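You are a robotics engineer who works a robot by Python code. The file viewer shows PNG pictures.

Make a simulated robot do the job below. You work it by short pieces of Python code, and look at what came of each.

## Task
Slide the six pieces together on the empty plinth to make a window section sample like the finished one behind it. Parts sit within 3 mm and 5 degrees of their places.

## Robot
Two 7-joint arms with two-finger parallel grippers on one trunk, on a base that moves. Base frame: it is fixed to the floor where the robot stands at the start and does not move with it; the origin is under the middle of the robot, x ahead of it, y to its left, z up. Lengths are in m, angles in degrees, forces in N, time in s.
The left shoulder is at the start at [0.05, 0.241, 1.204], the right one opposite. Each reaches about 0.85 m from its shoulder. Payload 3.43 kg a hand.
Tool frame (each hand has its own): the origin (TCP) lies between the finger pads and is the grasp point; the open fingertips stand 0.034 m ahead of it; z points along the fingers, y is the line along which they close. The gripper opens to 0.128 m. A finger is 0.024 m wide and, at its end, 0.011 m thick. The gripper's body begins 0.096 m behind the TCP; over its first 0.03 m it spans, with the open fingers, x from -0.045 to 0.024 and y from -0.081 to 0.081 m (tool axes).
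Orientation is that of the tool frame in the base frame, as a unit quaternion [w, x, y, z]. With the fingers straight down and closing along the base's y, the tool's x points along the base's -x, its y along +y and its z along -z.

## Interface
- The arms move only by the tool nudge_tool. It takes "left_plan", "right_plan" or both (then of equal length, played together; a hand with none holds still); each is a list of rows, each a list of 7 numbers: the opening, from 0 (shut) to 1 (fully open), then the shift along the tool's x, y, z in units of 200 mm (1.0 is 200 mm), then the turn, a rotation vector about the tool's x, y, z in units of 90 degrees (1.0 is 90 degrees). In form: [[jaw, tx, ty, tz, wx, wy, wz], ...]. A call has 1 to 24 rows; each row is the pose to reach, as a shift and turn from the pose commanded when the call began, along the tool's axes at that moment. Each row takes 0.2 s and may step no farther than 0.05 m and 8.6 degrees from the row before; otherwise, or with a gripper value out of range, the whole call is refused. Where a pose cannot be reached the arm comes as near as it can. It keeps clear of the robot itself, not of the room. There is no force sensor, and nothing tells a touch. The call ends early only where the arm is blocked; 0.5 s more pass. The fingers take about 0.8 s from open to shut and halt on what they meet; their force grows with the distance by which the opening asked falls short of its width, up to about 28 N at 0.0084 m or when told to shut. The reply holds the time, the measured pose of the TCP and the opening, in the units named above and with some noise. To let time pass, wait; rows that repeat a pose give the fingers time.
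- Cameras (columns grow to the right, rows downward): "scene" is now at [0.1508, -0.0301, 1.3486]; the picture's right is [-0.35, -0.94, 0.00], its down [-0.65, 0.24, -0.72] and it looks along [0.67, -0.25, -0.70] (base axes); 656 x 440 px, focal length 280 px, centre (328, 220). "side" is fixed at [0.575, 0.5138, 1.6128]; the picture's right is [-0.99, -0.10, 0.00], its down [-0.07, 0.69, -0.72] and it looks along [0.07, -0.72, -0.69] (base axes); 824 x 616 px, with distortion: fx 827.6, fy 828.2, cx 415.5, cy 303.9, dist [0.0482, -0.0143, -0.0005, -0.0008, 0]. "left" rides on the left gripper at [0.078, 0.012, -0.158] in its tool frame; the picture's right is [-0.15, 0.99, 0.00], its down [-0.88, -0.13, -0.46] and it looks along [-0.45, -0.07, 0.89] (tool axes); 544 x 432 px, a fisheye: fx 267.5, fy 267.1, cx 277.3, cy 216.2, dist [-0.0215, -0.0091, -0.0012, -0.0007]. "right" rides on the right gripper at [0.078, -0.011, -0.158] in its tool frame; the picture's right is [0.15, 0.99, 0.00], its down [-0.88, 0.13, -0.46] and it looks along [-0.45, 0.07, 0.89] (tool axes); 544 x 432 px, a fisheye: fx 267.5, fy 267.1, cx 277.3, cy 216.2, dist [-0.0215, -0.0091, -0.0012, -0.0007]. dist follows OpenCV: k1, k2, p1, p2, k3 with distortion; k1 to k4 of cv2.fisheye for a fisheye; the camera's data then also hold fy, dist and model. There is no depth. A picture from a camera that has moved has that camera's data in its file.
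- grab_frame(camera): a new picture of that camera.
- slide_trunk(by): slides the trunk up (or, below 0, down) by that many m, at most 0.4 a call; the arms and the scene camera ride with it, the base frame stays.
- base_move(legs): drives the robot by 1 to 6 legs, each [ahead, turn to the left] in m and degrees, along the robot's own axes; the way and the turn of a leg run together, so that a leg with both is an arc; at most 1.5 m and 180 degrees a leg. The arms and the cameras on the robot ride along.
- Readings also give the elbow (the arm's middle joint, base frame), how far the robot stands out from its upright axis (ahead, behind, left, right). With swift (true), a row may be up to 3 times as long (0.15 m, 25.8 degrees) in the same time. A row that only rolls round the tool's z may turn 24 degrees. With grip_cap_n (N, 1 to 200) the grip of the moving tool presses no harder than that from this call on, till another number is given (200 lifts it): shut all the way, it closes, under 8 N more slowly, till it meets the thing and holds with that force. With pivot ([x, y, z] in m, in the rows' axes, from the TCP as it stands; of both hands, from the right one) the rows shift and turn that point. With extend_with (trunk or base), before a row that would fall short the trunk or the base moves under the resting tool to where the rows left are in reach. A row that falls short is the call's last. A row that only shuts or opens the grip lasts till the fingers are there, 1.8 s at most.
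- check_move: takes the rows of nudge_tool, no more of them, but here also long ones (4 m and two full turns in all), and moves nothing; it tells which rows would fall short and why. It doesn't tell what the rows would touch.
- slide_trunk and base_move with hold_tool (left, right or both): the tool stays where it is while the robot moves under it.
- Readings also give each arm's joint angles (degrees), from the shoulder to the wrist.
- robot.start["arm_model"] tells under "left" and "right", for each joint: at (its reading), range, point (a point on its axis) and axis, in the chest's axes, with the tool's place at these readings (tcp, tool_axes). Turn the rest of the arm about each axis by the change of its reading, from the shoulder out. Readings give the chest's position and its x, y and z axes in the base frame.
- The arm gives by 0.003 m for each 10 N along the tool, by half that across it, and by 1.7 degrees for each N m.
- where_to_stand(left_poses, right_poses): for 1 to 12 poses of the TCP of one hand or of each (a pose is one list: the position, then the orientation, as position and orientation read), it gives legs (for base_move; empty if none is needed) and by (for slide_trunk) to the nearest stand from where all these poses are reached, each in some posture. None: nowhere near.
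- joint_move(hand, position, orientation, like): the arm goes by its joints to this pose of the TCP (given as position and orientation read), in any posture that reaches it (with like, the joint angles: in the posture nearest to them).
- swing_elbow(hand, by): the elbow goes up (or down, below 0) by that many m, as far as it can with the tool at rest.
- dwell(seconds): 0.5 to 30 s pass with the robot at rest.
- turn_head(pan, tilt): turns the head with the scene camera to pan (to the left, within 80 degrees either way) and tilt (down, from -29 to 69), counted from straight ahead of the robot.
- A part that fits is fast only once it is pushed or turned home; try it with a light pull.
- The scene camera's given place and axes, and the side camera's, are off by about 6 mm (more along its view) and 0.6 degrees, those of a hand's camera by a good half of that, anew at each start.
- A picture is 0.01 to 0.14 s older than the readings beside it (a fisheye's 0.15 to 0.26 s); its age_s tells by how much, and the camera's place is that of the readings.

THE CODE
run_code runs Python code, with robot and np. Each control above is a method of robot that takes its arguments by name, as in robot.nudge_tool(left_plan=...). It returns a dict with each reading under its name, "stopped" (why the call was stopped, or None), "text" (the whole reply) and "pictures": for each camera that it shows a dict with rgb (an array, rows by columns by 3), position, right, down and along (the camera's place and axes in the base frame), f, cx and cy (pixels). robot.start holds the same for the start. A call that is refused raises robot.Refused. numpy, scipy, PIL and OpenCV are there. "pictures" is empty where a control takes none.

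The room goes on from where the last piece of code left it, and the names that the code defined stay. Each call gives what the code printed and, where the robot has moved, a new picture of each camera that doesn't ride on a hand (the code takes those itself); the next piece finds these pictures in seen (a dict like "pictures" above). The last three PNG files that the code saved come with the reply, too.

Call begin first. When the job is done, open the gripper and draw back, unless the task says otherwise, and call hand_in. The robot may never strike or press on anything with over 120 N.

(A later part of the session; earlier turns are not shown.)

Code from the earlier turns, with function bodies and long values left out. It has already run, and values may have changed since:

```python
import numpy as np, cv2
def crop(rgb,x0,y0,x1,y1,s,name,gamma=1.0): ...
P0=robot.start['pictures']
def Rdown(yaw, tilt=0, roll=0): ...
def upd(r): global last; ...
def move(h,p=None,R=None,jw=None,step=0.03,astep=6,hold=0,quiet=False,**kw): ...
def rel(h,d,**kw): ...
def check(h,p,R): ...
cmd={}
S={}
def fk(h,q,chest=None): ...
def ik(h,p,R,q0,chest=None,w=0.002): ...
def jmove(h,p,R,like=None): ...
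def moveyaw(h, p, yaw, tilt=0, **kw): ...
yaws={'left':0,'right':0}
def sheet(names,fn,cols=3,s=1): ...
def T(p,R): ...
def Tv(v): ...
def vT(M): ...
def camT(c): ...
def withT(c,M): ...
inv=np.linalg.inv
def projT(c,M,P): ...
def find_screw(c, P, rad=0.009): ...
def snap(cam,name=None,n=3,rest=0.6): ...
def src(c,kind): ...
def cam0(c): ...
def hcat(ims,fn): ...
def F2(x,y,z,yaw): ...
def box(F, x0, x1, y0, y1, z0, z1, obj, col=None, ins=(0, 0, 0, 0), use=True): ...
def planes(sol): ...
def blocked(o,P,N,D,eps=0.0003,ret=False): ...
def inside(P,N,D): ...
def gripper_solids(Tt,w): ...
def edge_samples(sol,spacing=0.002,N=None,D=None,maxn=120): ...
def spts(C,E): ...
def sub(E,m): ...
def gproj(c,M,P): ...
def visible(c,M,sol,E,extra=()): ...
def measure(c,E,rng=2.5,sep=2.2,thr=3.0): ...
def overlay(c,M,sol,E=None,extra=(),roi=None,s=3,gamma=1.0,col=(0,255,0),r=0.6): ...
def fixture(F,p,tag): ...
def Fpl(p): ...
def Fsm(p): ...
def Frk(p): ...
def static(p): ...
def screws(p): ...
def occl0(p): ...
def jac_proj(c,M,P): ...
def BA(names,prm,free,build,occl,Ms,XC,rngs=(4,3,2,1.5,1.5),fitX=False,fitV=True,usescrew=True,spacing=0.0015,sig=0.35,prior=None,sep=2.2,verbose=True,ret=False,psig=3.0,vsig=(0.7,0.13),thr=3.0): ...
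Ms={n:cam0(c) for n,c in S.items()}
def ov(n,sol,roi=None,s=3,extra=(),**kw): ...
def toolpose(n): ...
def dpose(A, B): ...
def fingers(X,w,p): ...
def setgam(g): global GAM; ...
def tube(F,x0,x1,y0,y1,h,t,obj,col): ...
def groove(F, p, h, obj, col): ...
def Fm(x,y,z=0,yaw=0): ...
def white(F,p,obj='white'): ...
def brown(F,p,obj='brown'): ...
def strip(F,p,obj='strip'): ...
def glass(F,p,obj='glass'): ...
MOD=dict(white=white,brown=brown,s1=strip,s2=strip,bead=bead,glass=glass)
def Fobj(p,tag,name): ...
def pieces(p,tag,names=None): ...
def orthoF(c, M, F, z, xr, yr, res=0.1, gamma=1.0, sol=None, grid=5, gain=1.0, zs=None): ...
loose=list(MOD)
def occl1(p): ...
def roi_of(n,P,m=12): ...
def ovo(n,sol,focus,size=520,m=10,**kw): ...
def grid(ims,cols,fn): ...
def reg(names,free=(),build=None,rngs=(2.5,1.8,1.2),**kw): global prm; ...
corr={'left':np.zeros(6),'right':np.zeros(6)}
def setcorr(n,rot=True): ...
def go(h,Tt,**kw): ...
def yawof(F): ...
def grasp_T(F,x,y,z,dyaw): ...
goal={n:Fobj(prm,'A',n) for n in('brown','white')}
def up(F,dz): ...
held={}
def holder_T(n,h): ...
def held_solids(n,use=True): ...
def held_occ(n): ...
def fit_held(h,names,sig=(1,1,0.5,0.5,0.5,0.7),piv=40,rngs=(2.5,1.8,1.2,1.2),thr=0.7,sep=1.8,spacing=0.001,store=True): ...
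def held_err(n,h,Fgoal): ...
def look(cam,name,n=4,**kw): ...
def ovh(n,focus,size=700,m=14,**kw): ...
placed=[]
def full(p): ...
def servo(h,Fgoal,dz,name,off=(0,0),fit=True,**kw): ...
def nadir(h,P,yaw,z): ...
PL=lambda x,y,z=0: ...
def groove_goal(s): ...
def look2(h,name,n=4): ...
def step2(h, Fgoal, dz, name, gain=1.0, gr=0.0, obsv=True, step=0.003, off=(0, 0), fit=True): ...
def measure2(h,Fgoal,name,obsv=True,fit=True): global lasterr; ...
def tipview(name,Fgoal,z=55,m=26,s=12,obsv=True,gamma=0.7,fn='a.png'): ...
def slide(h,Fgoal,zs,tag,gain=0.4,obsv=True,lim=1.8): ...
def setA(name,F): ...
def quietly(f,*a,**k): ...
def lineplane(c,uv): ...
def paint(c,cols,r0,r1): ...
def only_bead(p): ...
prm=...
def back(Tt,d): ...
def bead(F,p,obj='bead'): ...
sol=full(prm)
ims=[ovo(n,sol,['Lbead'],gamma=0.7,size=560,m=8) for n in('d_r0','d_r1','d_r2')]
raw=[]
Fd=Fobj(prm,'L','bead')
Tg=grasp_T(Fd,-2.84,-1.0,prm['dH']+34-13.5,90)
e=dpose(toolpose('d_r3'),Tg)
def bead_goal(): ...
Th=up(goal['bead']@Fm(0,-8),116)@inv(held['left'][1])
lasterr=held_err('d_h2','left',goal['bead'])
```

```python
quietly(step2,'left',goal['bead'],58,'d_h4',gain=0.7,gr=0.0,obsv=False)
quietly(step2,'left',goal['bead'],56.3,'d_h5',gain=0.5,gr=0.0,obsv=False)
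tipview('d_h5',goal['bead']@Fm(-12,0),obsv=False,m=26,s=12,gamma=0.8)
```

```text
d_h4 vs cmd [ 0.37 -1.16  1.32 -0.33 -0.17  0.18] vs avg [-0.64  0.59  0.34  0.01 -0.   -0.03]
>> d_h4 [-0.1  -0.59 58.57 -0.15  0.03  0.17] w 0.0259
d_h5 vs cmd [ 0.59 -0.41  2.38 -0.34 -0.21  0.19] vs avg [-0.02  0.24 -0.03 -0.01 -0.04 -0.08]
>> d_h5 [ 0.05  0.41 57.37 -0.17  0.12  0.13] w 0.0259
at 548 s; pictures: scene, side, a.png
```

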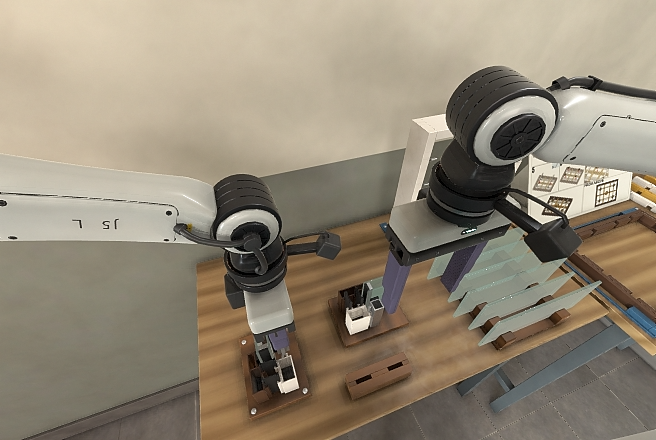

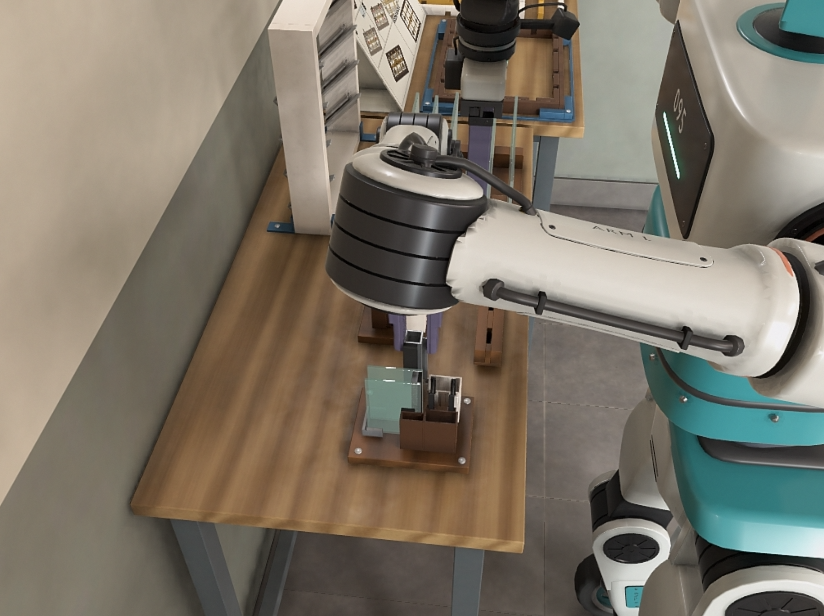

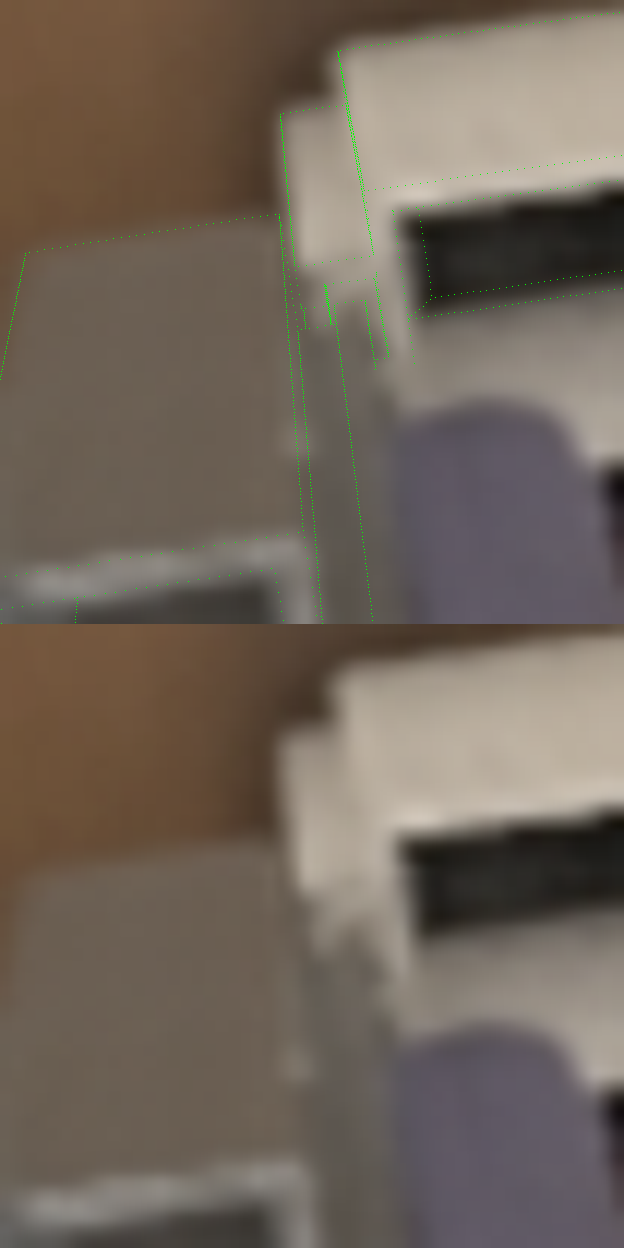

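```python
quietly(step2,'left',goal['bead'],53.8,'d_h6',gain=0.4,gr=0.0,obsv=False,step=0.001,off=(0.3,0))
tipview('d_h6',goal['bead']@Fm(-12,0),obsv=False,m=26,s=12,gamma=0.8)
```

```text
d_h6 vs cmd [ 0.53 -0.96  1.45 -0.3  -0.19  0.18] vs avg [-0.87  1.07  0.11 -0.01  0.   -0.09]
>> d_h6 [ 0.26 -0.25 52.89 -0.13  0.02  0.1 ] w 0.0259
at 550 s; pictures: scene, side, a.png
```

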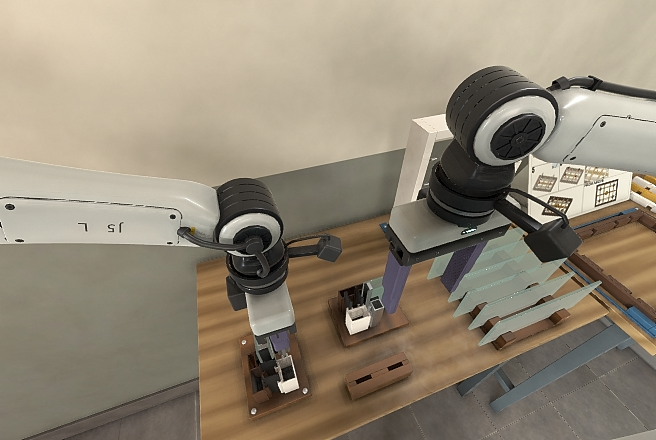

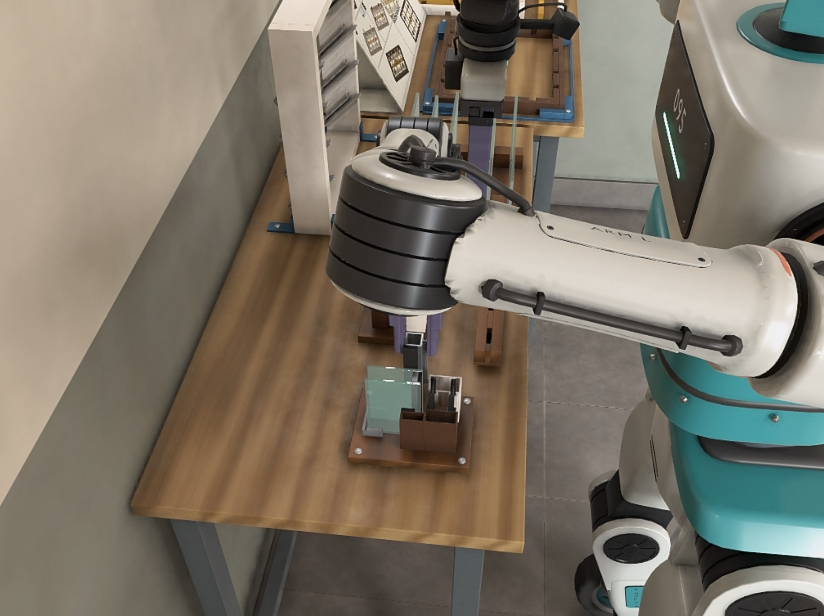

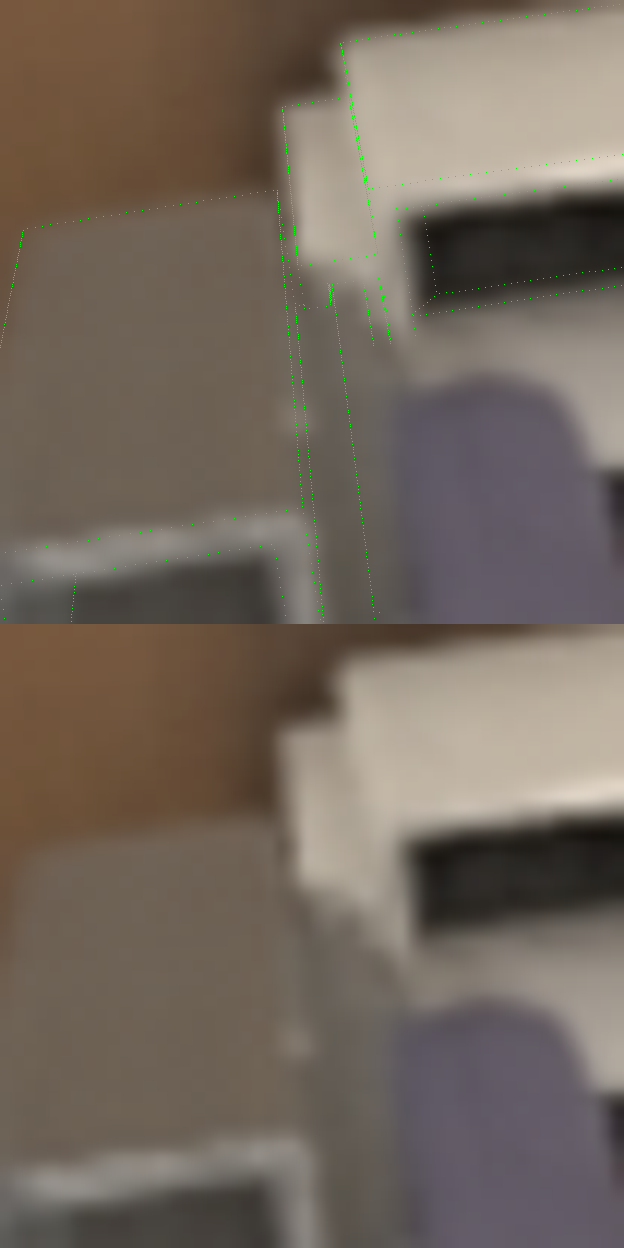

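```python
goal['bead']=goal['bead']@Fm(0.15,0); lasterr=held_err('d_h6','left',goal['bead'])
ok=quietly(slide,'left',goal['bead'],[49,43,35,25,15,7,2.5],'d_i',gain=0.4,obsv=False); print(ok)
n=[k for k in S if k.startswith('d_i')][-1]
ovh(n,['Hbead','plinth'],size=1000,gamma=0.75).save('a.png')
```

```text
d_i0 vs cmd [-0.01 -0.88  1.64 -0.4  -0.12  0.2 ] vs avg [-0.88  0.45  0.12 -0.07  0.04 -0.09]
>> d_i0 [-0.84 -0.24 49.19 -0.18  0.19  0.05] w 0.0259
d_i1 vs cmd [ 0.08 -0.99  1.64 -0.46 -0.12  0.25] vs avg [-0.02  0.01 -0.66 -0.06 -0.02 -0.08]
>> d_i1 [-0.51 -0.35 43.08 -0.19  0.22  0.06] w 0.0259
d_i2 vs cmd [ 0.28 -0.94  2.14 -0.05 -0.19  0.29] vs avg [ 0.14  0.31  0.25 -0.1  -0.07  0.01]
>> d_i2 [ 0.06  0.47 35.56  0.27  0.06  0.05] w 0.0259
d_i3 vs cmd [ 0.3  -0.64  1.13  0.04 -0.18  0.32] vs avg [ 0.25  1.05  0.49 -0.03  0.    0.05]
>> d_i3 [ 0.08  0.75 24.06  0.29  0.03  0.03] w 0.0259
d_i4 vs cmd [ 0.33 -1.43  0.82  0.13 -0.16  0.28] vs avg [-0.12  0.75  0.31 -0.06  0.01  0.05]
>> d_i4 [ 0.03 -0.23 14.67  0.29  0.04 -0.06] w 0.0259
d_i5 vs cmd [-0.43 -1.05  1.35 -0.09 -0.04 -0.1 ] vs avg [ 0.39  0.27  0.74 -0.08  0.05 -0.04]
>> d_i5 [-1.09 -0.16  7.51 -0.03  0.21 -0.48] w 0.0259
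d_i6 vs cmd [ 0.31 -1.55  1.86  0.01  0.08 -0.2 ] vs avg [-0.61  1.2   0.54 -0.01  0.07  0.07]
>> d_i6 [ 0.13 -0.43  3.01  0.07  0.13 -0.46] w 0.0259
True
at 562 s; pictures: scene, side, a.png
```

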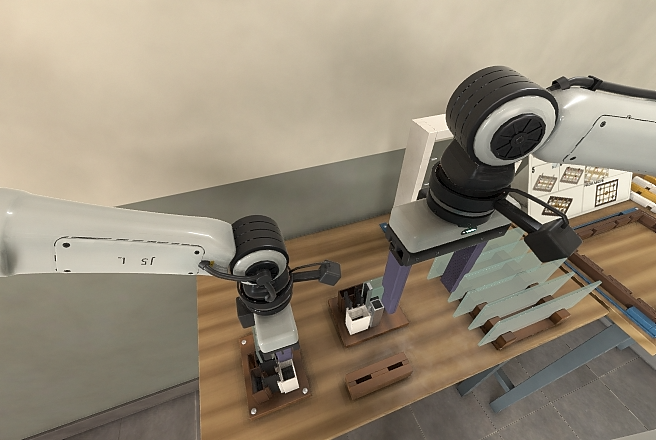

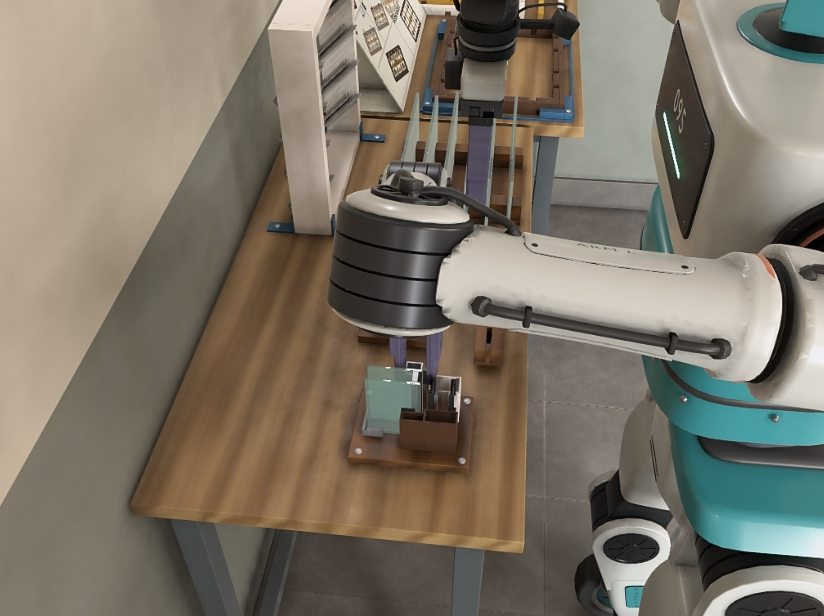

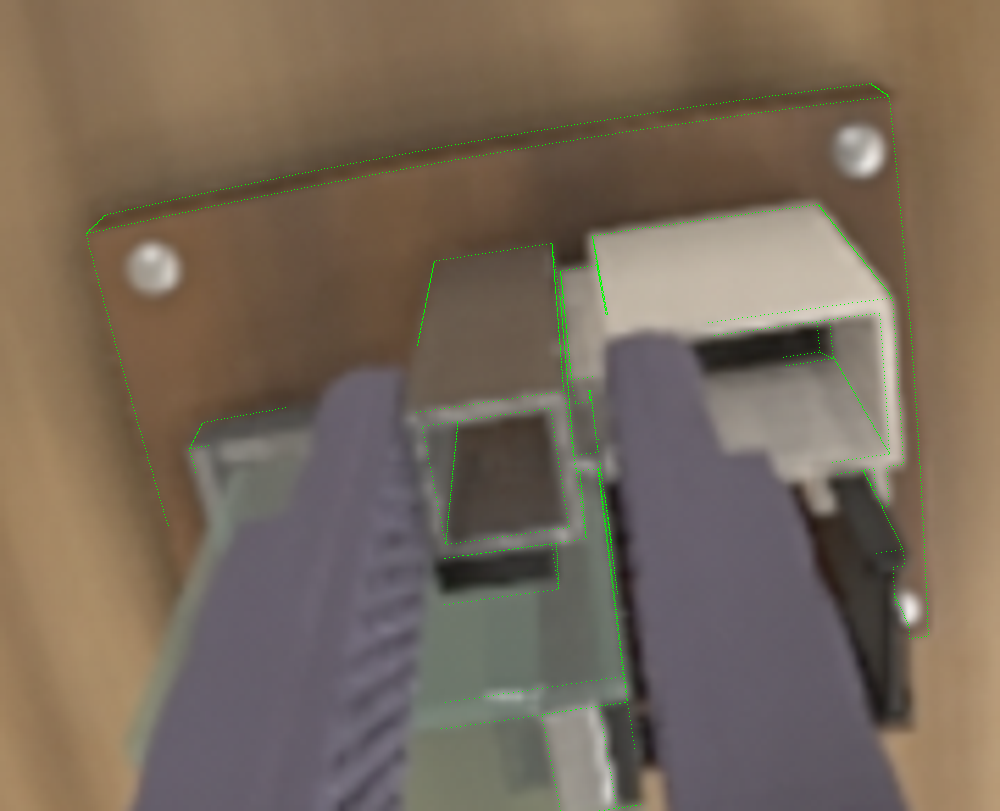

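```python
rel('left',[0,0,-0.0045],step=0.001,quiet=True); quietly(measure2,'left',goal['bead'],'d_j0',obsv=False)
assert lasterr[2]<2.2
rel('left',[0,0,0.001],step=0.001,quiet=True)
move('left',jw=0.27,hold=2,quiet=True); held.pop('left'); setA('bead',goal['bead']); prm['Abeadz']=0; placed.append('bead')
rel('left',[0,0,0.06],step=0.008,quiet=True); move('left',jw=1.0,hold=1,quiet=True); look('left','f0',n=5)
# top view
corr['left']=np.array([0,-1.2,1.5,0,0,0])
Tn=nadir('left',PL(-15,-10),89,0.935); go('left',Tn,quiet=True); look('left','f1',n=6)
# low side view from +y
move('left',[0.63,-0.02,0.98],step=0.02,quiet=True); move('left',[0.64,0.07,0.96],Rdown(89,-70),step=0.02,quiet=True)
move('left',[0.64,0.0,0.885],step=0.015,quiet=True); look('left','f2',n=6)
move('left',[0.64,0.10,0.96],step=0.02,quiet=True)
allA=['A'+n+k for n in placed for k in'xyaz']
for k in allA: prm.setdefault(k,0.0)
reg(['f0','f1','f2'],allA,spacing=0.001,psig=1.0,rngs=(1.5,1.2,1.2))
hcat([ovh(n,['A'+k for k in placed],size=580,gamma=0.7,m=10) for n in('f0','f1','f2')],'a.png')
```

```text
d_j0 vs cmd [ 0.05 -1.41  3.67 -0.02 -0.   -0.18] vs avg [ 0.15  0.51  0.16 -0.06  0.04  0.02]
>> d_j0 [ 0.06 -0.34  0.32  0.04  0.01 -0.48] w 0.0259
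Abrownx=-36.00(0.16) Abrowny=26.88(0.20) Abrowna=0.47(0.48) Abrownz=-0.15(0.34) Awhitex=-36.08(0.09) Awhitey=-23.95(0.09) Awhitea=-0.06(0.25) Awhitez=0.41(0.44) As1x=-23.63(0.26) As1y=2.45(0.33) As1a=-0.21(0.85) As1z=0.50(0.99) As2x=-47.39(0.67) As2y=2.50(0.33) As2a=0.09(0.99) As2z=0.15(0.99) Aglassx=20.72(0.10) Aglassy=3.86(0.11) Aglassa=0.10(0.13) Aglassz=0.48(0.34) Abeadx=0.52(0.10) Abeady=-27.12(0.11) Abeada=-0.63(0.47) Abeadz=0.16(0.45)
{'f0': (2280, 0.28), 'f1': (1869, 0.25), 'f2': (1975, 0.41)}
f0 vs cmd [-0.57 -1.31  2.14 -0.03 -0.01 -0.22] vs avg [ 0.21  0.3   0.4   0.06  0.06 -0.02]
f1 vs cmd [ 0.42 -1.61  1.61  0.14  0.03 -0.11] vs avg [-0.2   0.28 -0.55  0.02 -0.09 -0.05]
f2 vs cmd [ 0.37 -0.26  1.25  0.04  0.07  0.02] vs avg [ 0.56  0.9  -0.16  0.02  0.06 -0.02]
at 579 s; pictures: scene, side, a.png
```

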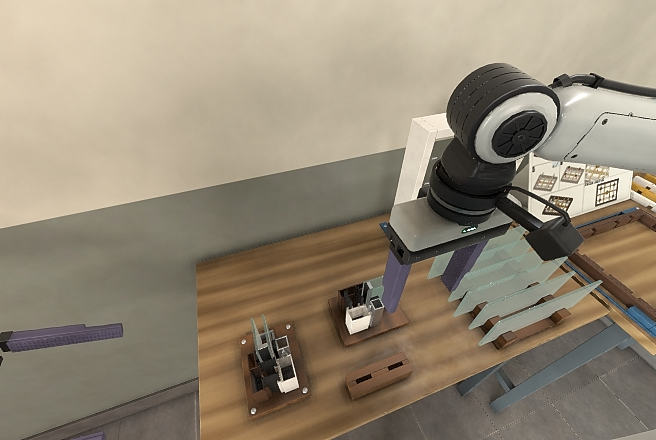

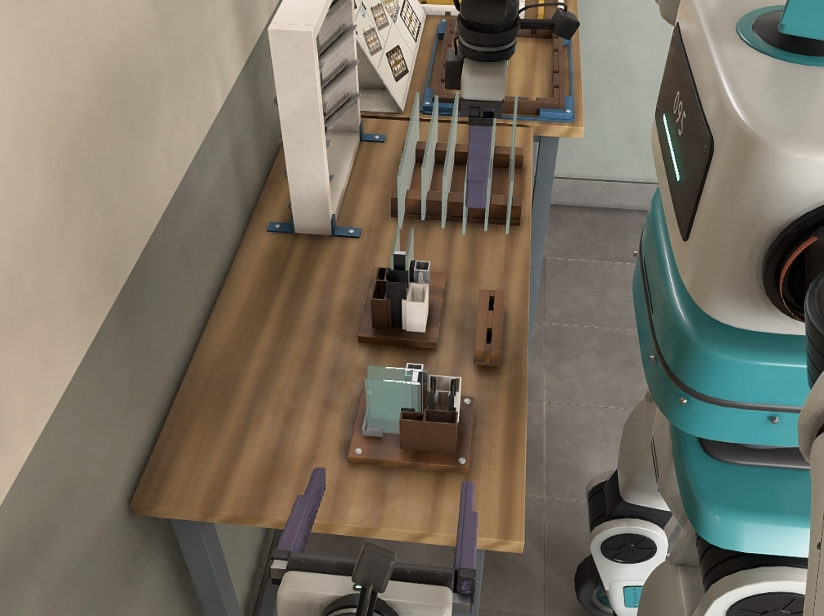

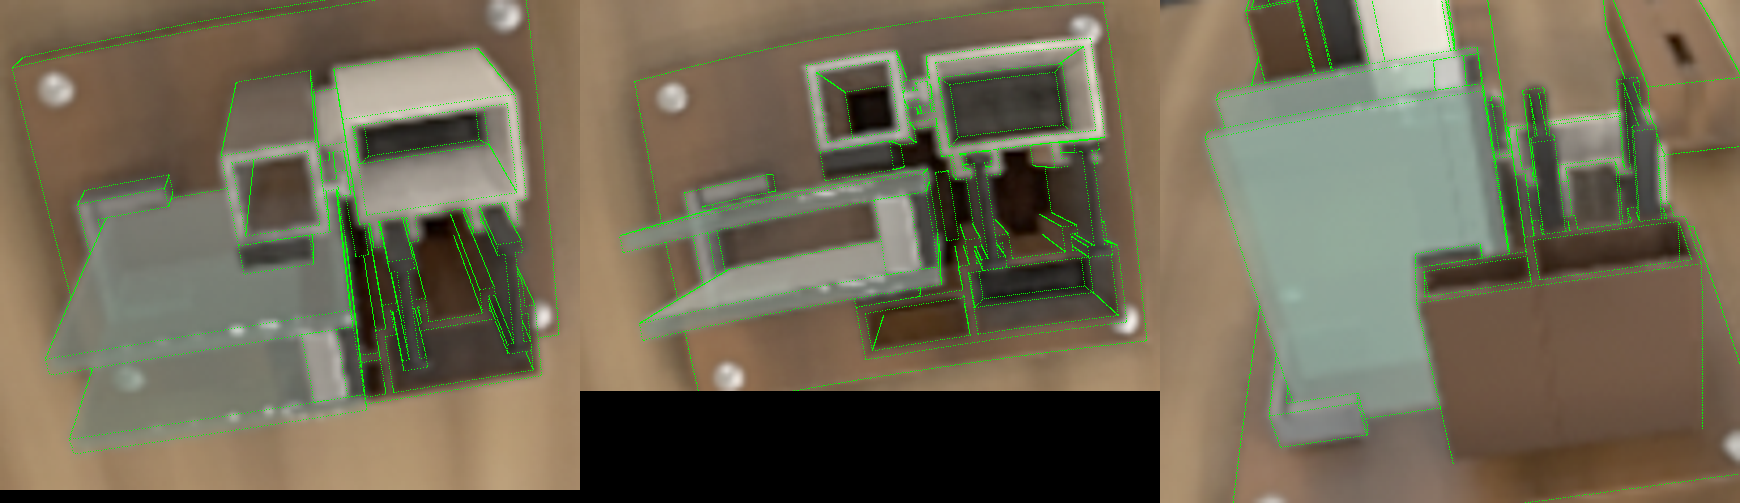

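```python
move('left',[0.56,0.2,1.05],Rdown(45,0),step=0.025,quiet=True)
move('right',[0.60,-0.20,1.0],Rdown(0),jw=1.0,quiet=True); yaws['right']=0
move('right',[0.57,-0.125,0.95],quiet=True); look('right','f3',n=6)
corr['right']=np.array([0.3,0.3,0.3,0,0,0])
go('right',nadir('right',PL(-24,3),-1,0.935),quiet=True); look('right','f4',n=6)
move('right',[0.62,-0.20,1.0],quiet=True); move('right',[0.54,-0.40,1.05],quiet=True)
reg(['f3','f4','f1','f2','f0'],allA,spacing=0.001,psig=1.5,rngs=(2,1.5,1.2),sep=1.5,thr=0.5)
for n in placed: print(n,'mine',np.round([prm['A'+n+k] for k in'xyaz'],1),'sample',np.round([prm['S'+n+'x']-prm['fox'],prm['S'+n+'y'],prm['S'+n+'a']],1))
hcat([orthoF(S['f4'],Ms['f4'],Fpl(prm),55,(-65,75),(-48,45),res=0.15,gamma=0.65,grid=10),orthoF(S['sm1'],Ms['sm1'],Fsm(prm)@Fm(prm['fox'],0),55,(-65,75),(-48,45),res=0.15,gamma=0.65,grid=10)],'a.png')
ovh('f3',['A'+k for k in placed],size=900,gamma=0.6,m=10).save('b.png')
now=robot.grab_frame(camera='side')['pictures']['side']['rgb']
hcat([crop(P0['side']['rgb'],130,0,590,520,1.7,'tmp.jpg'),crop(now,130,0,590,520,1.7,'tmp.jpg')],'c.png')
```

```text
Abrownx=-35.85(0.11) Abrowny=26.96(0.14) Abrowna=0.05(0.30) Abrownz=-0.52(0.25) Awhitex=-35.95(0.06) Awhitey=-24.02(0.06) Awhitea=-0.11(0.16) Awhitez=0.38(0.24) As1x=-23.67(0.17) As1y=2.37(0.60) As1a=0.31(0.71) As1z=0.36(1.08) As2x=-47.28(0.17) As2y=2.66(0.19) As2a=-0.43(0.63) As2z=0.06(1.20) Aglassx=20.88(0.08) Aglassy=3.86(0.06) Aglassa=0.01(0.08) Aglassz=0.54(0.16) Abeadx=0.69(0.08) Abeady=-27.13(0.07) Abeada=-0.78(0.34) Abeadz=0.30(0.24)
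{'f3': (3242, 0.42), 'f4': (3818, 0.37), 'f1': (2047, 0.28), 'f2': (2522, 0.43), 'f0': (3469, 0.33)}
f3 vs cmd [ 1.18  0.2  -0.24 -0.03 -0.37  0.11] vs avg [ 0.65 -0.27 -1.49 -0.01 -0.16 -0.02]
f4 vs cmd [-0.47  0.03  1.52  0.04  0.15  0.21] vs avg [0.22 0.08 0.66 0.05 0.1  0.08]
f1 vs cmd [ 0.62 -1.62  1.65  0.14  0.08 -0.1 ] vs avg [-0.    0.27 -0.5   0.02 -0.03 -0.04]
f2 vs cmd [ 0.63 -0.24  0.91  0.    0.1  -0.02] vs avg [ 0.82  0.93 -0.5  -0.01  0.09 -0.06]
brown mine [-35.9  27.    0.1  -0.5] sample [-35.9  27.2   0. ]
white mine [-35.9 -24.   -0.1   0.4] sample [-36.1 -23.9   0. ]
s1 mine [-23.7   2.4   0.3   0.4] sample [-47.9   2.9   0. ]
s2 mine [-47.3   2.7  -0.4   0.1] sample [-23.1   3.3   0. ]
glass mine [20.9  3.9  0.   0.5] sample [21.1  3.6 -0.1]
bead mine [  0.7 -27.1  -0.8   0.3] sample [  0.6 -26.3  -0. ]
at 592 s; pictures: scene, side, a.png, b.png, c.png
```

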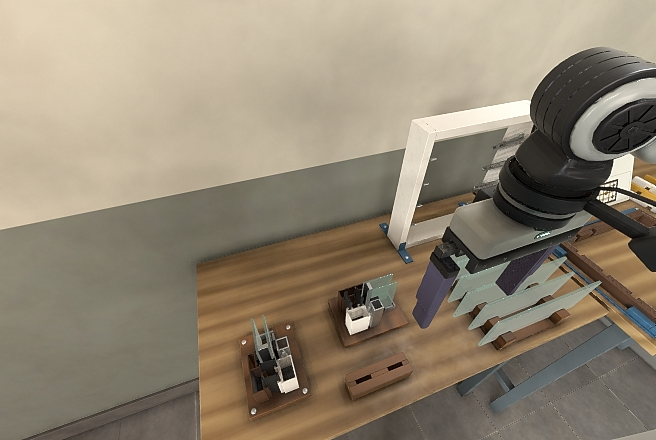

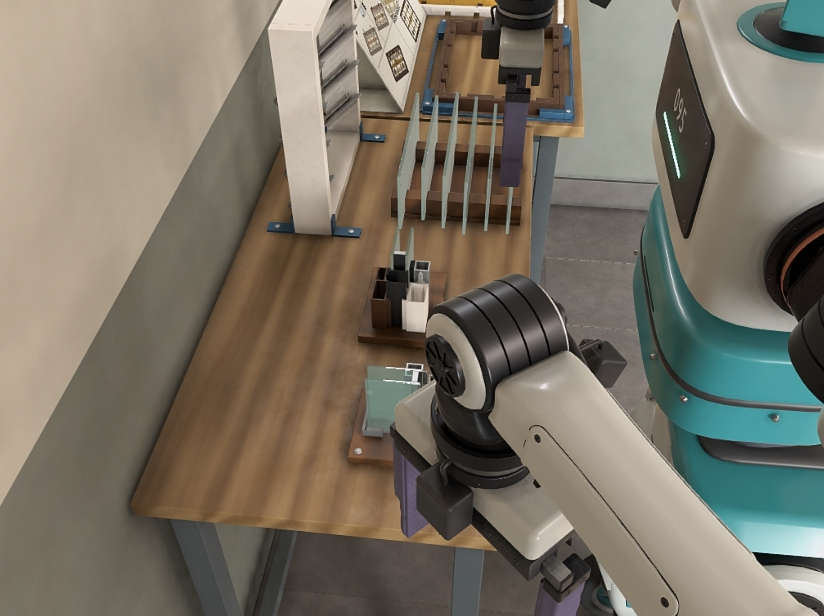

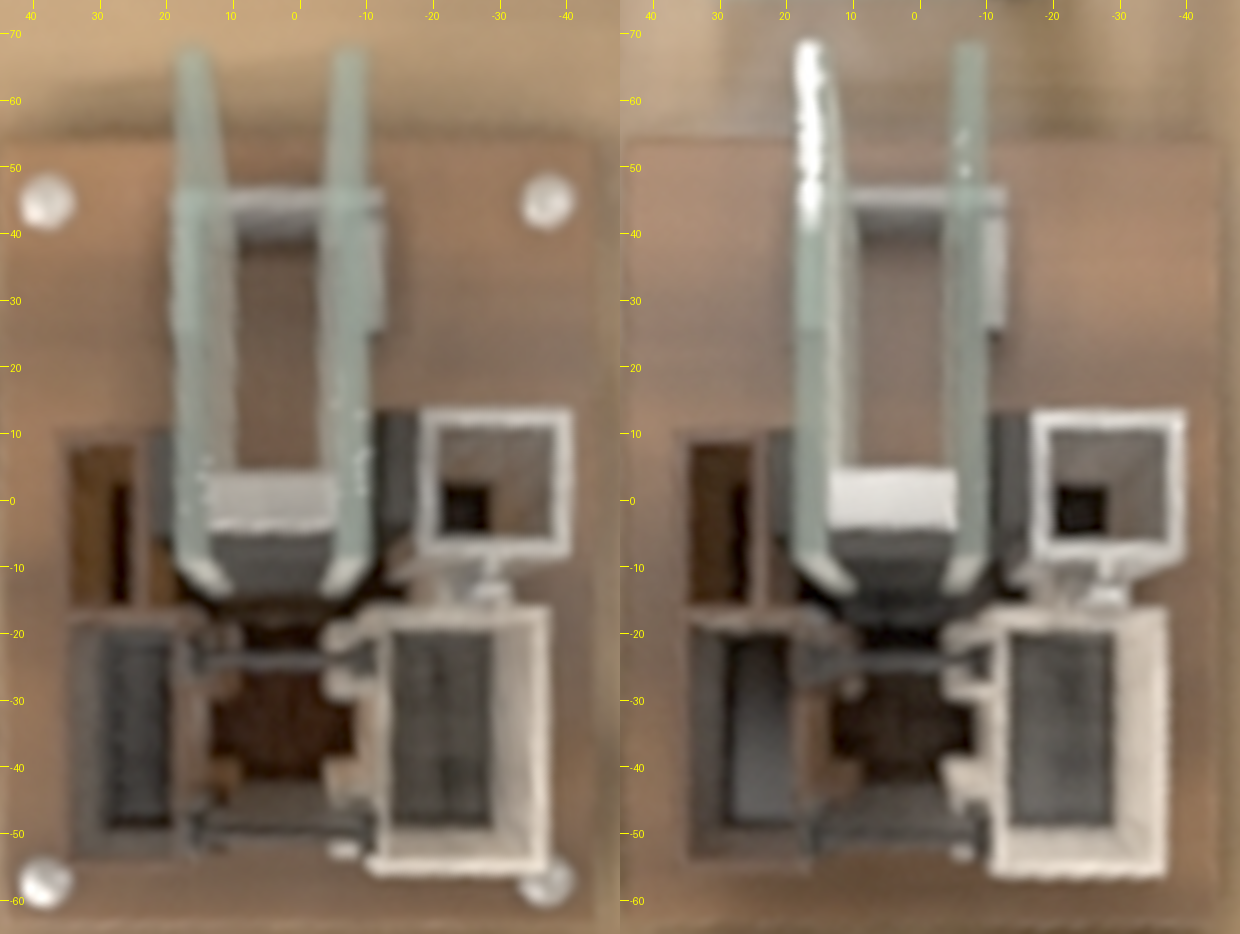

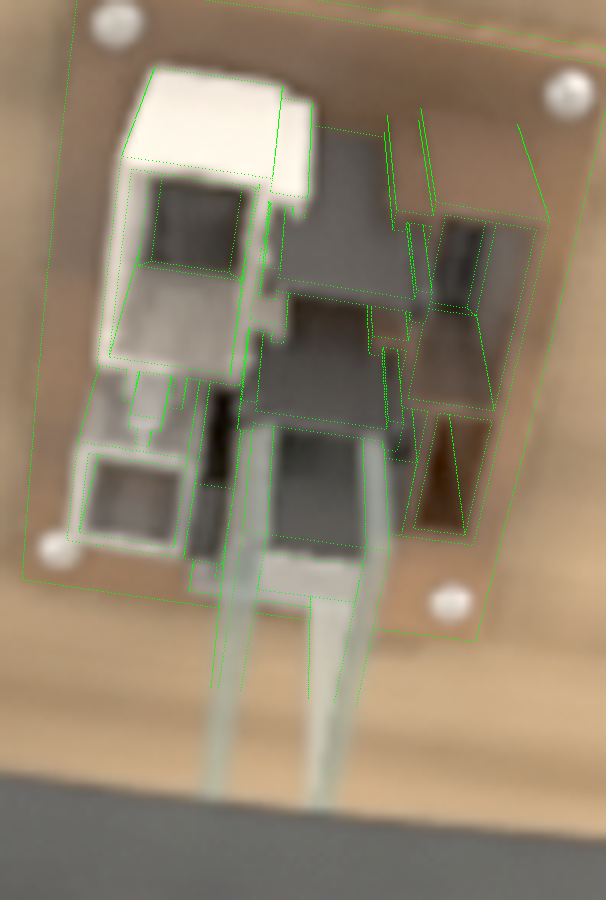

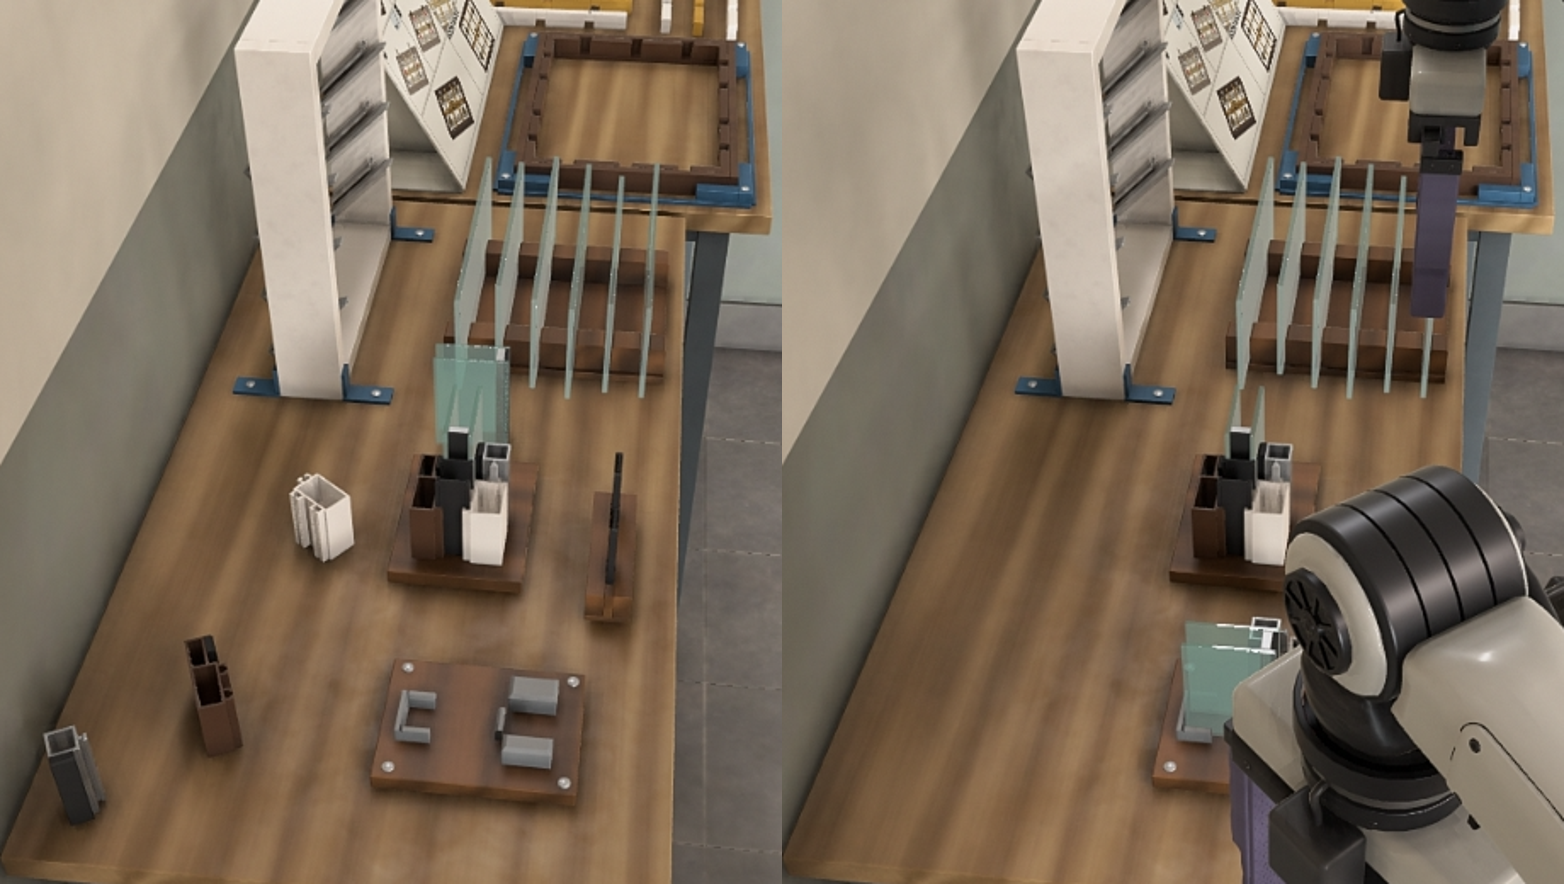

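Request:
hand_in()

```text
Handed in.
```

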